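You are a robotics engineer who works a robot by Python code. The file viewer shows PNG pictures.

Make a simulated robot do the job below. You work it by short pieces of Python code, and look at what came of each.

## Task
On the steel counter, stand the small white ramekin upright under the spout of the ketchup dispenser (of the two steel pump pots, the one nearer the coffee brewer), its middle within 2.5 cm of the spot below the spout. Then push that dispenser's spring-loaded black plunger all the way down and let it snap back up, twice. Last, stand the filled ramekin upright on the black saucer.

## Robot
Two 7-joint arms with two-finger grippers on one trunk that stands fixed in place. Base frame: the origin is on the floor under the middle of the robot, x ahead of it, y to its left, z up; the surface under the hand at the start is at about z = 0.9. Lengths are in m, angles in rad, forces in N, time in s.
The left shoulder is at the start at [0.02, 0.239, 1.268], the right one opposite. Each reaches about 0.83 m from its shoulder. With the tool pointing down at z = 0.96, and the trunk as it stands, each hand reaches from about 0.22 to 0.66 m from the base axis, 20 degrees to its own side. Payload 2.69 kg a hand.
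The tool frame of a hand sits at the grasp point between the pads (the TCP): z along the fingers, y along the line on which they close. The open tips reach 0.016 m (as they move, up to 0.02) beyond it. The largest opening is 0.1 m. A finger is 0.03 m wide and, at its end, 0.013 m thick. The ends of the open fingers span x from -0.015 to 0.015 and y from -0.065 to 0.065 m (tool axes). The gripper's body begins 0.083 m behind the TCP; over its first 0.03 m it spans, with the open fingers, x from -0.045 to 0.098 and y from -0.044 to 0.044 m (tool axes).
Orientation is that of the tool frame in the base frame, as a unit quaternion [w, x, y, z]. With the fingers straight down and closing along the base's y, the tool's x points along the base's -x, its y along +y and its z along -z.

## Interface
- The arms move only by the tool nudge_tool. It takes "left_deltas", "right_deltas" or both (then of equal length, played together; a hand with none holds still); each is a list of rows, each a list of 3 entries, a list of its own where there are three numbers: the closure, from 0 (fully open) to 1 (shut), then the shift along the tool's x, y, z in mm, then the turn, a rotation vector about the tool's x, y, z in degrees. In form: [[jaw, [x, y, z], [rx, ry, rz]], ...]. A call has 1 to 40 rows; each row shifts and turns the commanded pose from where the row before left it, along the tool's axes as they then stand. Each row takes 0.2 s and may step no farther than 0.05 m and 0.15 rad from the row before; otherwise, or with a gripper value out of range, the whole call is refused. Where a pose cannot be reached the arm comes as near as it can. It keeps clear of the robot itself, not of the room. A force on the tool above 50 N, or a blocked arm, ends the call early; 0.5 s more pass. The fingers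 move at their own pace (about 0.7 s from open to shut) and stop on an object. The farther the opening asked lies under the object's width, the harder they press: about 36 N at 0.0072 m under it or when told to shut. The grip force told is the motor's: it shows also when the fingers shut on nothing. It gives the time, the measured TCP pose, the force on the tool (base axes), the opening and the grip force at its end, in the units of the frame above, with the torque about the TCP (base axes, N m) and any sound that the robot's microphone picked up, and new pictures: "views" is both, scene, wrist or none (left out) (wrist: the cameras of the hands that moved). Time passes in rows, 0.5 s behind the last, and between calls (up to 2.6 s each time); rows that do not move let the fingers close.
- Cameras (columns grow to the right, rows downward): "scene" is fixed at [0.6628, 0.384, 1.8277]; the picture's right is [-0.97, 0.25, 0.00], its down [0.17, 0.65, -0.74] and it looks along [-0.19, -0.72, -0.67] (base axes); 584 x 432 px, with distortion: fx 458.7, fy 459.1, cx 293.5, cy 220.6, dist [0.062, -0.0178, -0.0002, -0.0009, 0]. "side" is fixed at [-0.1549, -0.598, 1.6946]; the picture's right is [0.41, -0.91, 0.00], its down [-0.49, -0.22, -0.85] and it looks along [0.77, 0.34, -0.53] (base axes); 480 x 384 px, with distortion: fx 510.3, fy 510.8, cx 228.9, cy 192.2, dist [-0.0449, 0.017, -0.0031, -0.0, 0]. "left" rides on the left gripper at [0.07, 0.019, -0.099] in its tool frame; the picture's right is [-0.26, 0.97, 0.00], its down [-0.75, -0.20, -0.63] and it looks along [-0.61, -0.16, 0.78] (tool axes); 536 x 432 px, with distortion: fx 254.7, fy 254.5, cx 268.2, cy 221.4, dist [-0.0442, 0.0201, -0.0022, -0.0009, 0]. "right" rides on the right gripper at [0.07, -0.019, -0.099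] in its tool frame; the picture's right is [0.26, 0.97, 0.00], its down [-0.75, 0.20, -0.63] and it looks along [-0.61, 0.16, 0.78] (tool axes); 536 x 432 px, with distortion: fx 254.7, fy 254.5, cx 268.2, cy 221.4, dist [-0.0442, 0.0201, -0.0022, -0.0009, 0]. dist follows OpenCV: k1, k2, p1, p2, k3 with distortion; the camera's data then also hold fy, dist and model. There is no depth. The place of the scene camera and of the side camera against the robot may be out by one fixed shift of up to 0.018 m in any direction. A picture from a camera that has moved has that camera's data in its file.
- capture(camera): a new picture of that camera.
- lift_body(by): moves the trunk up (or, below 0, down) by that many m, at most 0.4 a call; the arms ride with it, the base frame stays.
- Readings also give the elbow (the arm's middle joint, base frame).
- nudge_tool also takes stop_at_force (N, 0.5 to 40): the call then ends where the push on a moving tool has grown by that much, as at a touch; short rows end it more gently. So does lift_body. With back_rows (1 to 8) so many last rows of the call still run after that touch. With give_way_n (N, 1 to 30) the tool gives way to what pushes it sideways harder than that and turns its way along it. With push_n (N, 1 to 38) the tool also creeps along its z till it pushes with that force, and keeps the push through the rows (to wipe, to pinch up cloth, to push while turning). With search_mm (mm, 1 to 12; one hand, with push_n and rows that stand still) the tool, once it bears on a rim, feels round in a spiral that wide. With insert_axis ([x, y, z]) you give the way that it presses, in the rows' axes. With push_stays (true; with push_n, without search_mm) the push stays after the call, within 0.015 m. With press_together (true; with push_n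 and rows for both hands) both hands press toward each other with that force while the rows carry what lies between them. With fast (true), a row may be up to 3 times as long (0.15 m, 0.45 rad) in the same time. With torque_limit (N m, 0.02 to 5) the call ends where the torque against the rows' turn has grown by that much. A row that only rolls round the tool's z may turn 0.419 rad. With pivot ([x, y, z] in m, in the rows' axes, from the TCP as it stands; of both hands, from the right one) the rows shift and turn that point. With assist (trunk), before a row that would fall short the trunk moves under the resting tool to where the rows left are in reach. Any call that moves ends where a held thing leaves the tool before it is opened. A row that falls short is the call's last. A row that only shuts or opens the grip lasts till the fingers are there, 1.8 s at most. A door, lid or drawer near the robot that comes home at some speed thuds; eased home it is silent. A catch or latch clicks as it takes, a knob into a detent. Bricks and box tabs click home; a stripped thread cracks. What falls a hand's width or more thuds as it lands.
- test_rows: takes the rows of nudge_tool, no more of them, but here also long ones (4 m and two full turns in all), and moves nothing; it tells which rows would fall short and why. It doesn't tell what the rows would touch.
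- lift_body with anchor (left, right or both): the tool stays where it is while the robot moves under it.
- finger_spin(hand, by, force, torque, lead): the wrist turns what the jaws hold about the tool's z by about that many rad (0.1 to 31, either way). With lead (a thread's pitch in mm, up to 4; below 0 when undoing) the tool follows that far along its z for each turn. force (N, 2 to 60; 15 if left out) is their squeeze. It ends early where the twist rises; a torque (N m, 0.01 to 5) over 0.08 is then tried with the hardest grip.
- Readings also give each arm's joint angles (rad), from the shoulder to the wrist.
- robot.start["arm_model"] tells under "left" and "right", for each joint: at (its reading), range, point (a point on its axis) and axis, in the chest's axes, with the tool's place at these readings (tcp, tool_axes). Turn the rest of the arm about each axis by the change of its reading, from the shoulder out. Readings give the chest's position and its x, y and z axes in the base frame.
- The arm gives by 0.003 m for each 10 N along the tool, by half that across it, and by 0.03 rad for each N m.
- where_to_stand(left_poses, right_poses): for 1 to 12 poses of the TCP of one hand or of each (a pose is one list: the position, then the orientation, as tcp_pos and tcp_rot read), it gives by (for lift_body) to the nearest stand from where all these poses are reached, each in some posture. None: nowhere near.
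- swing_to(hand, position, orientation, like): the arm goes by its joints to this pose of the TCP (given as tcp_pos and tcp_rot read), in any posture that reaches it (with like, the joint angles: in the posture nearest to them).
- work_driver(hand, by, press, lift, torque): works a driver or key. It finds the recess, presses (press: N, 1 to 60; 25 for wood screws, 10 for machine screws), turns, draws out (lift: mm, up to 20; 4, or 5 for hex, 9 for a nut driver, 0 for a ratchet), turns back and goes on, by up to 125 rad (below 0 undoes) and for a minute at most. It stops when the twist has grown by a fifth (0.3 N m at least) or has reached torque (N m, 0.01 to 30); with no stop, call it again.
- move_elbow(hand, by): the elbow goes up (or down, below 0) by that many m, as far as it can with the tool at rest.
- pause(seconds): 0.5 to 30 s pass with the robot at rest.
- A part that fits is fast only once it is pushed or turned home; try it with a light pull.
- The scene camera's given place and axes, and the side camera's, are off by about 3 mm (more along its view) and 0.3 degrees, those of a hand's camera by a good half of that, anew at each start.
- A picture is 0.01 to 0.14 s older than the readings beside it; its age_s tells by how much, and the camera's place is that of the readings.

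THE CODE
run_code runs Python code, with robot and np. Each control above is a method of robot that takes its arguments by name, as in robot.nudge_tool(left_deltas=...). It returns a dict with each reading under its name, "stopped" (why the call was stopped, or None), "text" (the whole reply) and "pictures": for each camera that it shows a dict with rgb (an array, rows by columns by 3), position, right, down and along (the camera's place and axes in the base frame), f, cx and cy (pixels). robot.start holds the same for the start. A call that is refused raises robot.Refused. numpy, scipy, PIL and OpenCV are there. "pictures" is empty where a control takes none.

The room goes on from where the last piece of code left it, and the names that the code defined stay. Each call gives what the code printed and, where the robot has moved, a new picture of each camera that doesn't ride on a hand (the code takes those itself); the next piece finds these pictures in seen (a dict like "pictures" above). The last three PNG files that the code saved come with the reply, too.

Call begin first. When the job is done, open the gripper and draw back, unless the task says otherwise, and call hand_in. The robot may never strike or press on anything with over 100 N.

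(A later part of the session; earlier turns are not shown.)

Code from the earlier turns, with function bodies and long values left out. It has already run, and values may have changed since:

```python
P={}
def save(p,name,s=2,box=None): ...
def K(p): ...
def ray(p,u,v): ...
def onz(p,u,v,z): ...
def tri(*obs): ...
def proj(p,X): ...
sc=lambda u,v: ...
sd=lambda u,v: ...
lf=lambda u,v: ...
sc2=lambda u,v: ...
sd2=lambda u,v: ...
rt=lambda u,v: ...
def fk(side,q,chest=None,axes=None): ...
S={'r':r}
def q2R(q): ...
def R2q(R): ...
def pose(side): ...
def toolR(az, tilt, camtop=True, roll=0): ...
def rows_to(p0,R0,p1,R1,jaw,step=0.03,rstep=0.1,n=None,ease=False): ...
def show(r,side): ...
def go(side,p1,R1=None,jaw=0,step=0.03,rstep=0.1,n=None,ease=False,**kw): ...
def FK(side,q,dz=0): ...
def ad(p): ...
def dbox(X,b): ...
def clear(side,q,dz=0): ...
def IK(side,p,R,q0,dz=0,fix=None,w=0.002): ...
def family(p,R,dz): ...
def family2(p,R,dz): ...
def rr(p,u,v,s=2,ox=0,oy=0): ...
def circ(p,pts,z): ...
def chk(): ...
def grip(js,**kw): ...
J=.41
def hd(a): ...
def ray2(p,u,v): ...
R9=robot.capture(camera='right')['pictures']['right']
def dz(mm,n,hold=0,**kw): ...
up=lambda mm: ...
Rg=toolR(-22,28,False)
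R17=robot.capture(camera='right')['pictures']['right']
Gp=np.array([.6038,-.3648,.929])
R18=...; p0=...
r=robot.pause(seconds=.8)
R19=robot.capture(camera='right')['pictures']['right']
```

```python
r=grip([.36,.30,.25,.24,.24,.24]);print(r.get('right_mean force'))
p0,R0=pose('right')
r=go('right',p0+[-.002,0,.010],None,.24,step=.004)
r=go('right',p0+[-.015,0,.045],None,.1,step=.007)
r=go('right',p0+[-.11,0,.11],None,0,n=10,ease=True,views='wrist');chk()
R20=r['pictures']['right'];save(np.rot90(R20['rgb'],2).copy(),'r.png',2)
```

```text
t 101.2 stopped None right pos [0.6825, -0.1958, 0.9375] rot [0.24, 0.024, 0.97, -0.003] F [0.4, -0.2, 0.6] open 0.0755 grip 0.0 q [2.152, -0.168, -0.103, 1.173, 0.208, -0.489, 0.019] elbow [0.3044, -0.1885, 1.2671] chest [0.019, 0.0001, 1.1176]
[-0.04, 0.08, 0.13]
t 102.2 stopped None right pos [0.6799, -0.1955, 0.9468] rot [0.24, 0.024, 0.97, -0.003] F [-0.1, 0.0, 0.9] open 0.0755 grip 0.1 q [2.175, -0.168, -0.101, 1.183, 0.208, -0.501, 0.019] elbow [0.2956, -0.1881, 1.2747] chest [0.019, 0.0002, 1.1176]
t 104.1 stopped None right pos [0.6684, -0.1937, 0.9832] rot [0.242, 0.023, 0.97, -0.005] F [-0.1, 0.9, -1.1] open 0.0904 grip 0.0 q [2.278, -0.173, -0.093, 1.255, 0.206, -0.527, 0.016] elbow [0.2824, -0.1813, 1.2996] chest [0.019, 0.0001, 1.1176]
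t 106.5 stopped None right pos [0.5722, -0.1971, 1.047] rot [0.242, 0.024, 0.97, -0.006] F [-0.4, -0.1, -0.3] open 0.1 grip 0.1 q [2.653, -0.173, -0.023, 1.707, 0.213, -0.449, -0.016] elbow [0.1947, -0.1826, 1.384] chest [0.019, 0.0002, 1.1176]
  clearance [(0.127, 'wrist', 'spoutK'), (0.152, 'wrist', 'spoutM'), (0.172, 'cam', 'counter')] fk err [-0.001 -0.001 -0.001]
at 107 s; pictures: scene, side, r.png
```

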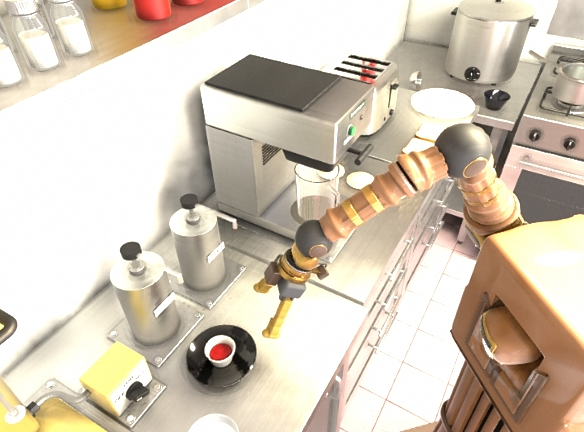

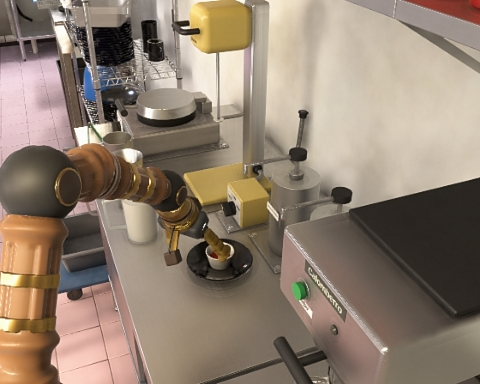

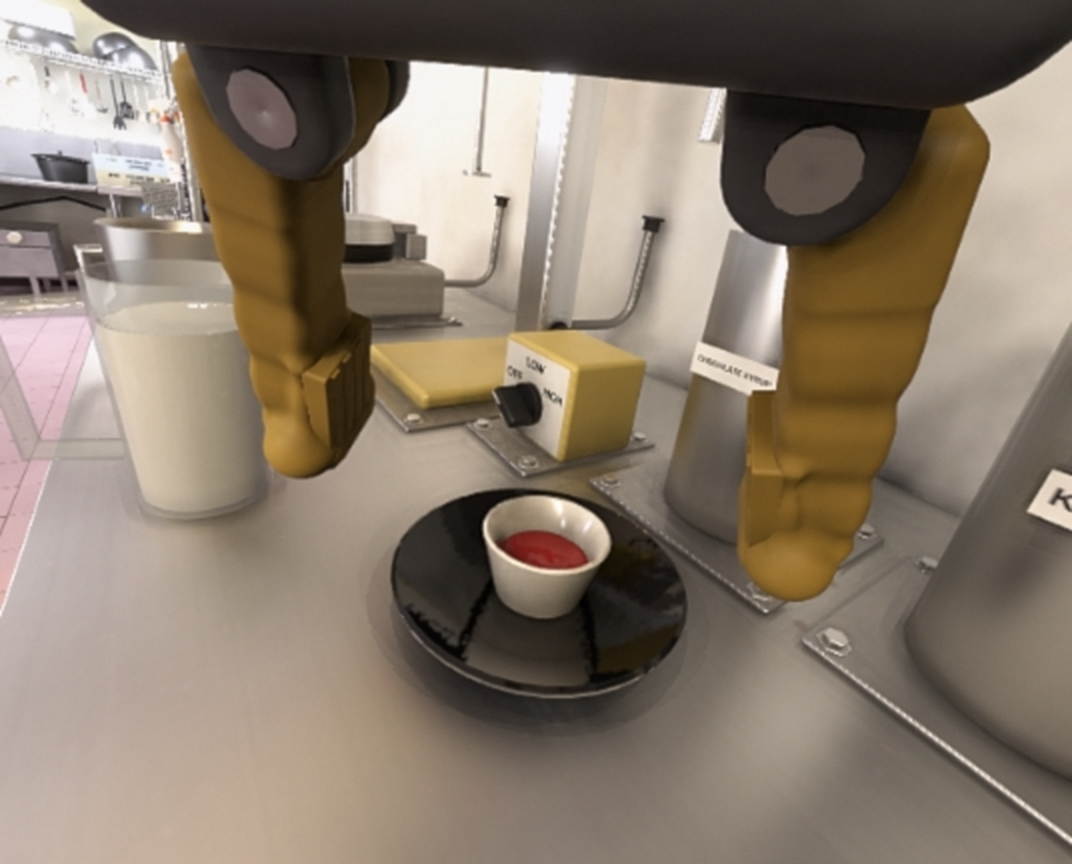

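```python
print('ramekin',circ(R20,[rr(R20,*a) for a in [(540,495),(483,526),(611,542),(553,575)]],.947))
r=go('right',[.48,-.19,1.13],toolR(-5,22,False),0,n=10,ease=True);chk()
r=robot.lift_body(by=0.12);S['r']=r;show(r,'right')
r=robot.pause(seconds=2);S['r']=r
Sf=robot.capture(camera='scene')['pictures']['scene'];Df=robot.capture(camera='side')['pictures']['side']
save(np.hstack([P['scene']['rgb'][160:432,70:380],Sf['rgb'][160:432,70:380]]),'cmp.png',2.5)
save(np.hstack([P['side']['rgb'][120:340,90:370],Df['rgb'][120:340,90:370]]),'cmp2.png',2.5)
Rf=robot.capture(camera='right')['pictures']['right'];save(np.rot90(Rf['rgb'],2).copy(),'r.png',2)
```

```text
ramekin (array([ 0.6778, -0.1961,  0.0328]), np.float64(0.0003))
t 109.2 stopped None right pos [0.4805, -0.1899, 1.1304] rot [0.19, 0.042, 0.981, -0.008] F [-0.2, 0.3, 0.1] open 0.1 grip 0.1 q [2.985, -0.204, 0.0, 1.848, 0.211, -0.744, 0.033] elbow [0.0963, -0.1708, 1.423] chest [0.0189, 0.0001, 1.1176]
  clearance [(0.191, 'wrist', 'spoutK'), (0.2, 'fore', 'brewer'), (0.204, 'fore', 'handle')] fk err [-0.001 -0.002  0.   ]
t 111.0 stopped None right pos [0.4793, -0.1898, 1.25] rot [0.19, 0.042, 0.981, -0.008] F [-0.2, -0.7, 0.5] open 0.1 grip 0.0 q [2.991, -0.211, -0.003, 1.855, 0.223, -0.745, 0.023] elbow [0.0994, -0.1717, 1.5439] chest [0.0214, 0.0007, 1.2354]
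at 113 s; pictures: scene, side, cmp.png, cmp2.png, r.png
```

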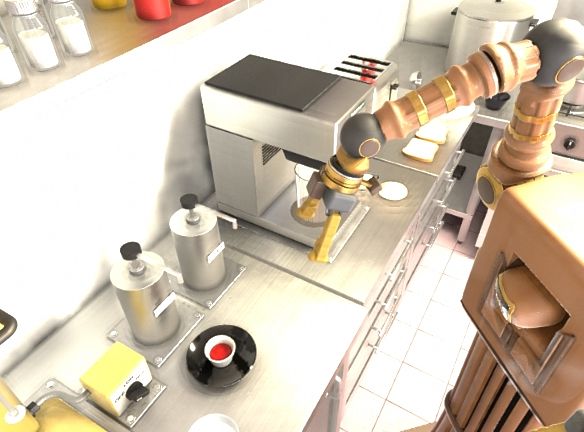

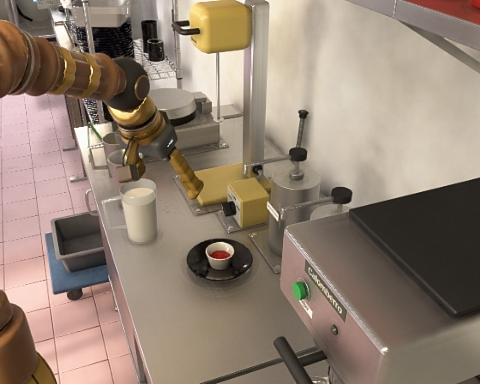

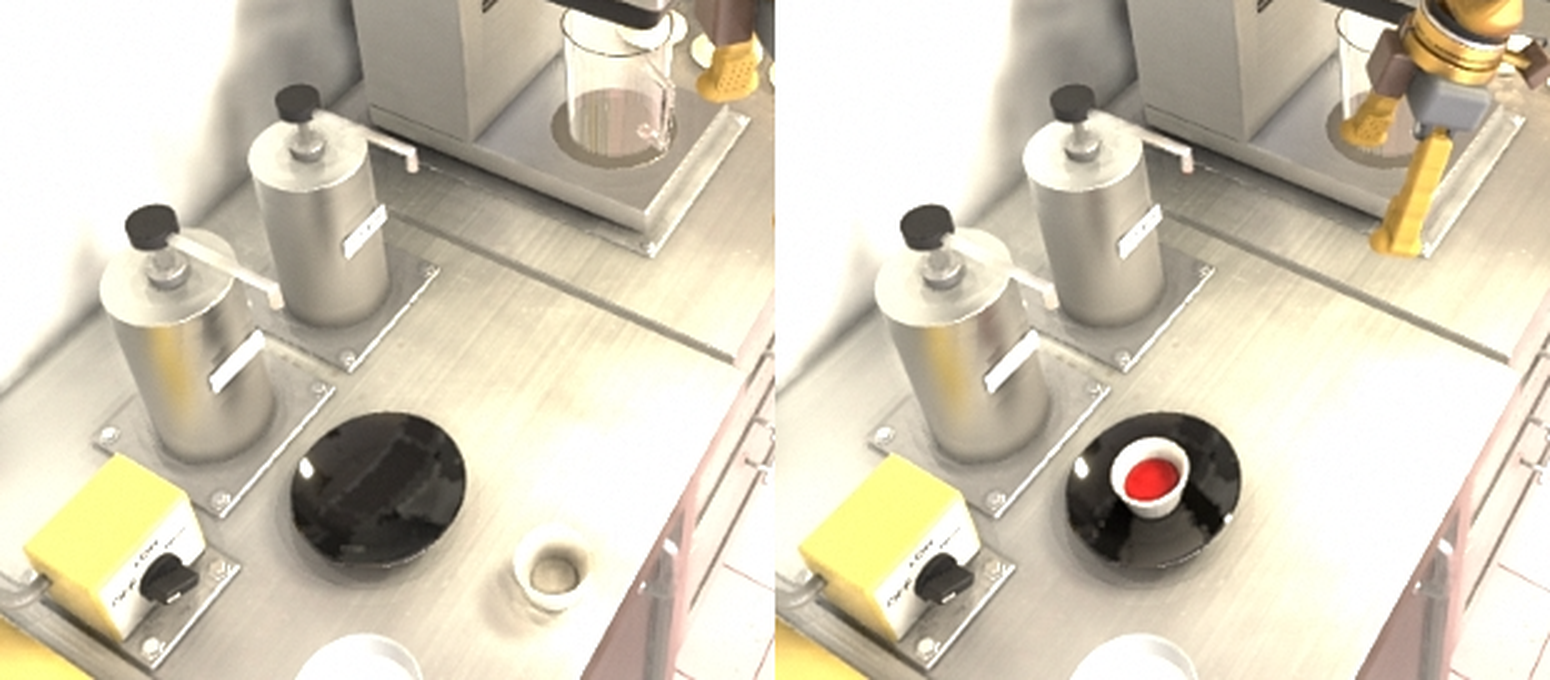

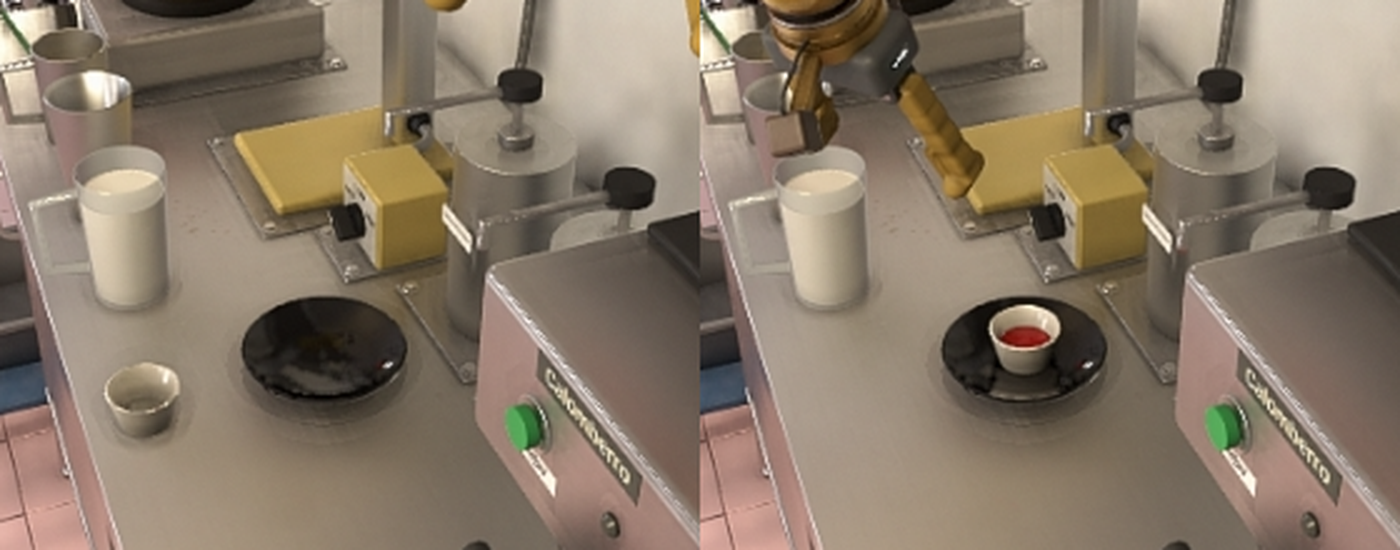

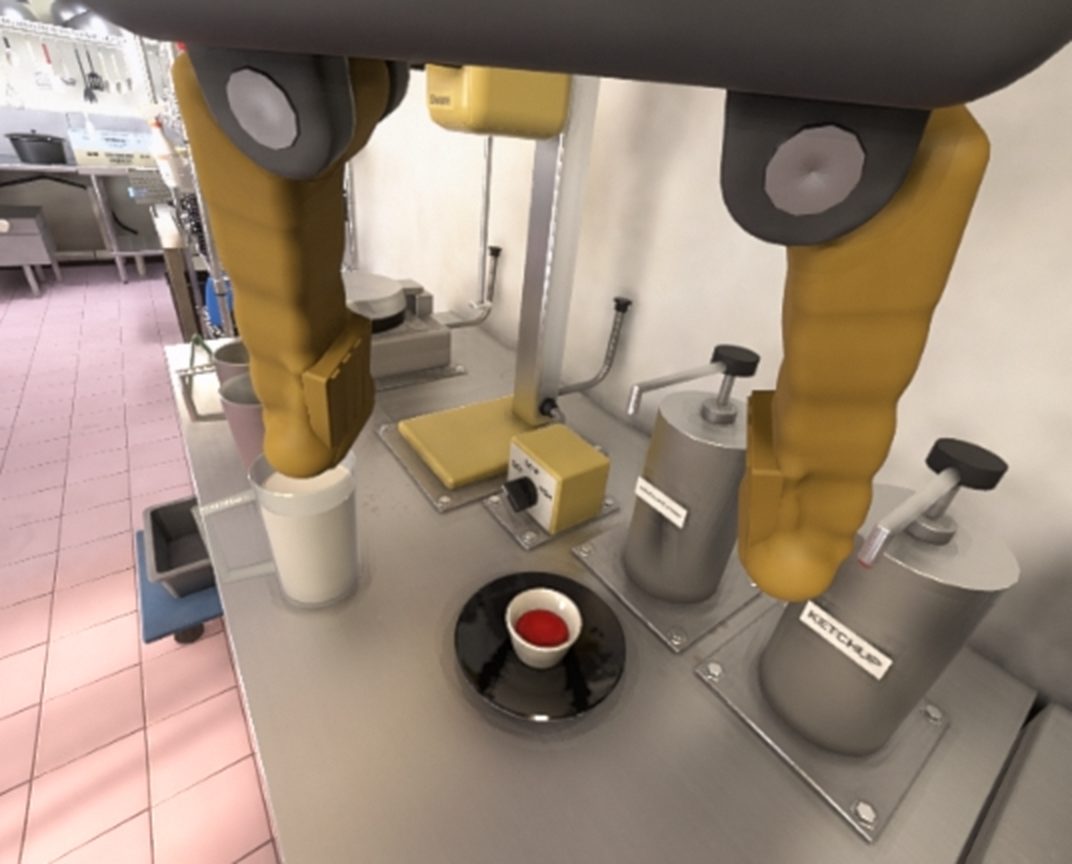

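Request:
hand_in()

```text
Handed in.
```

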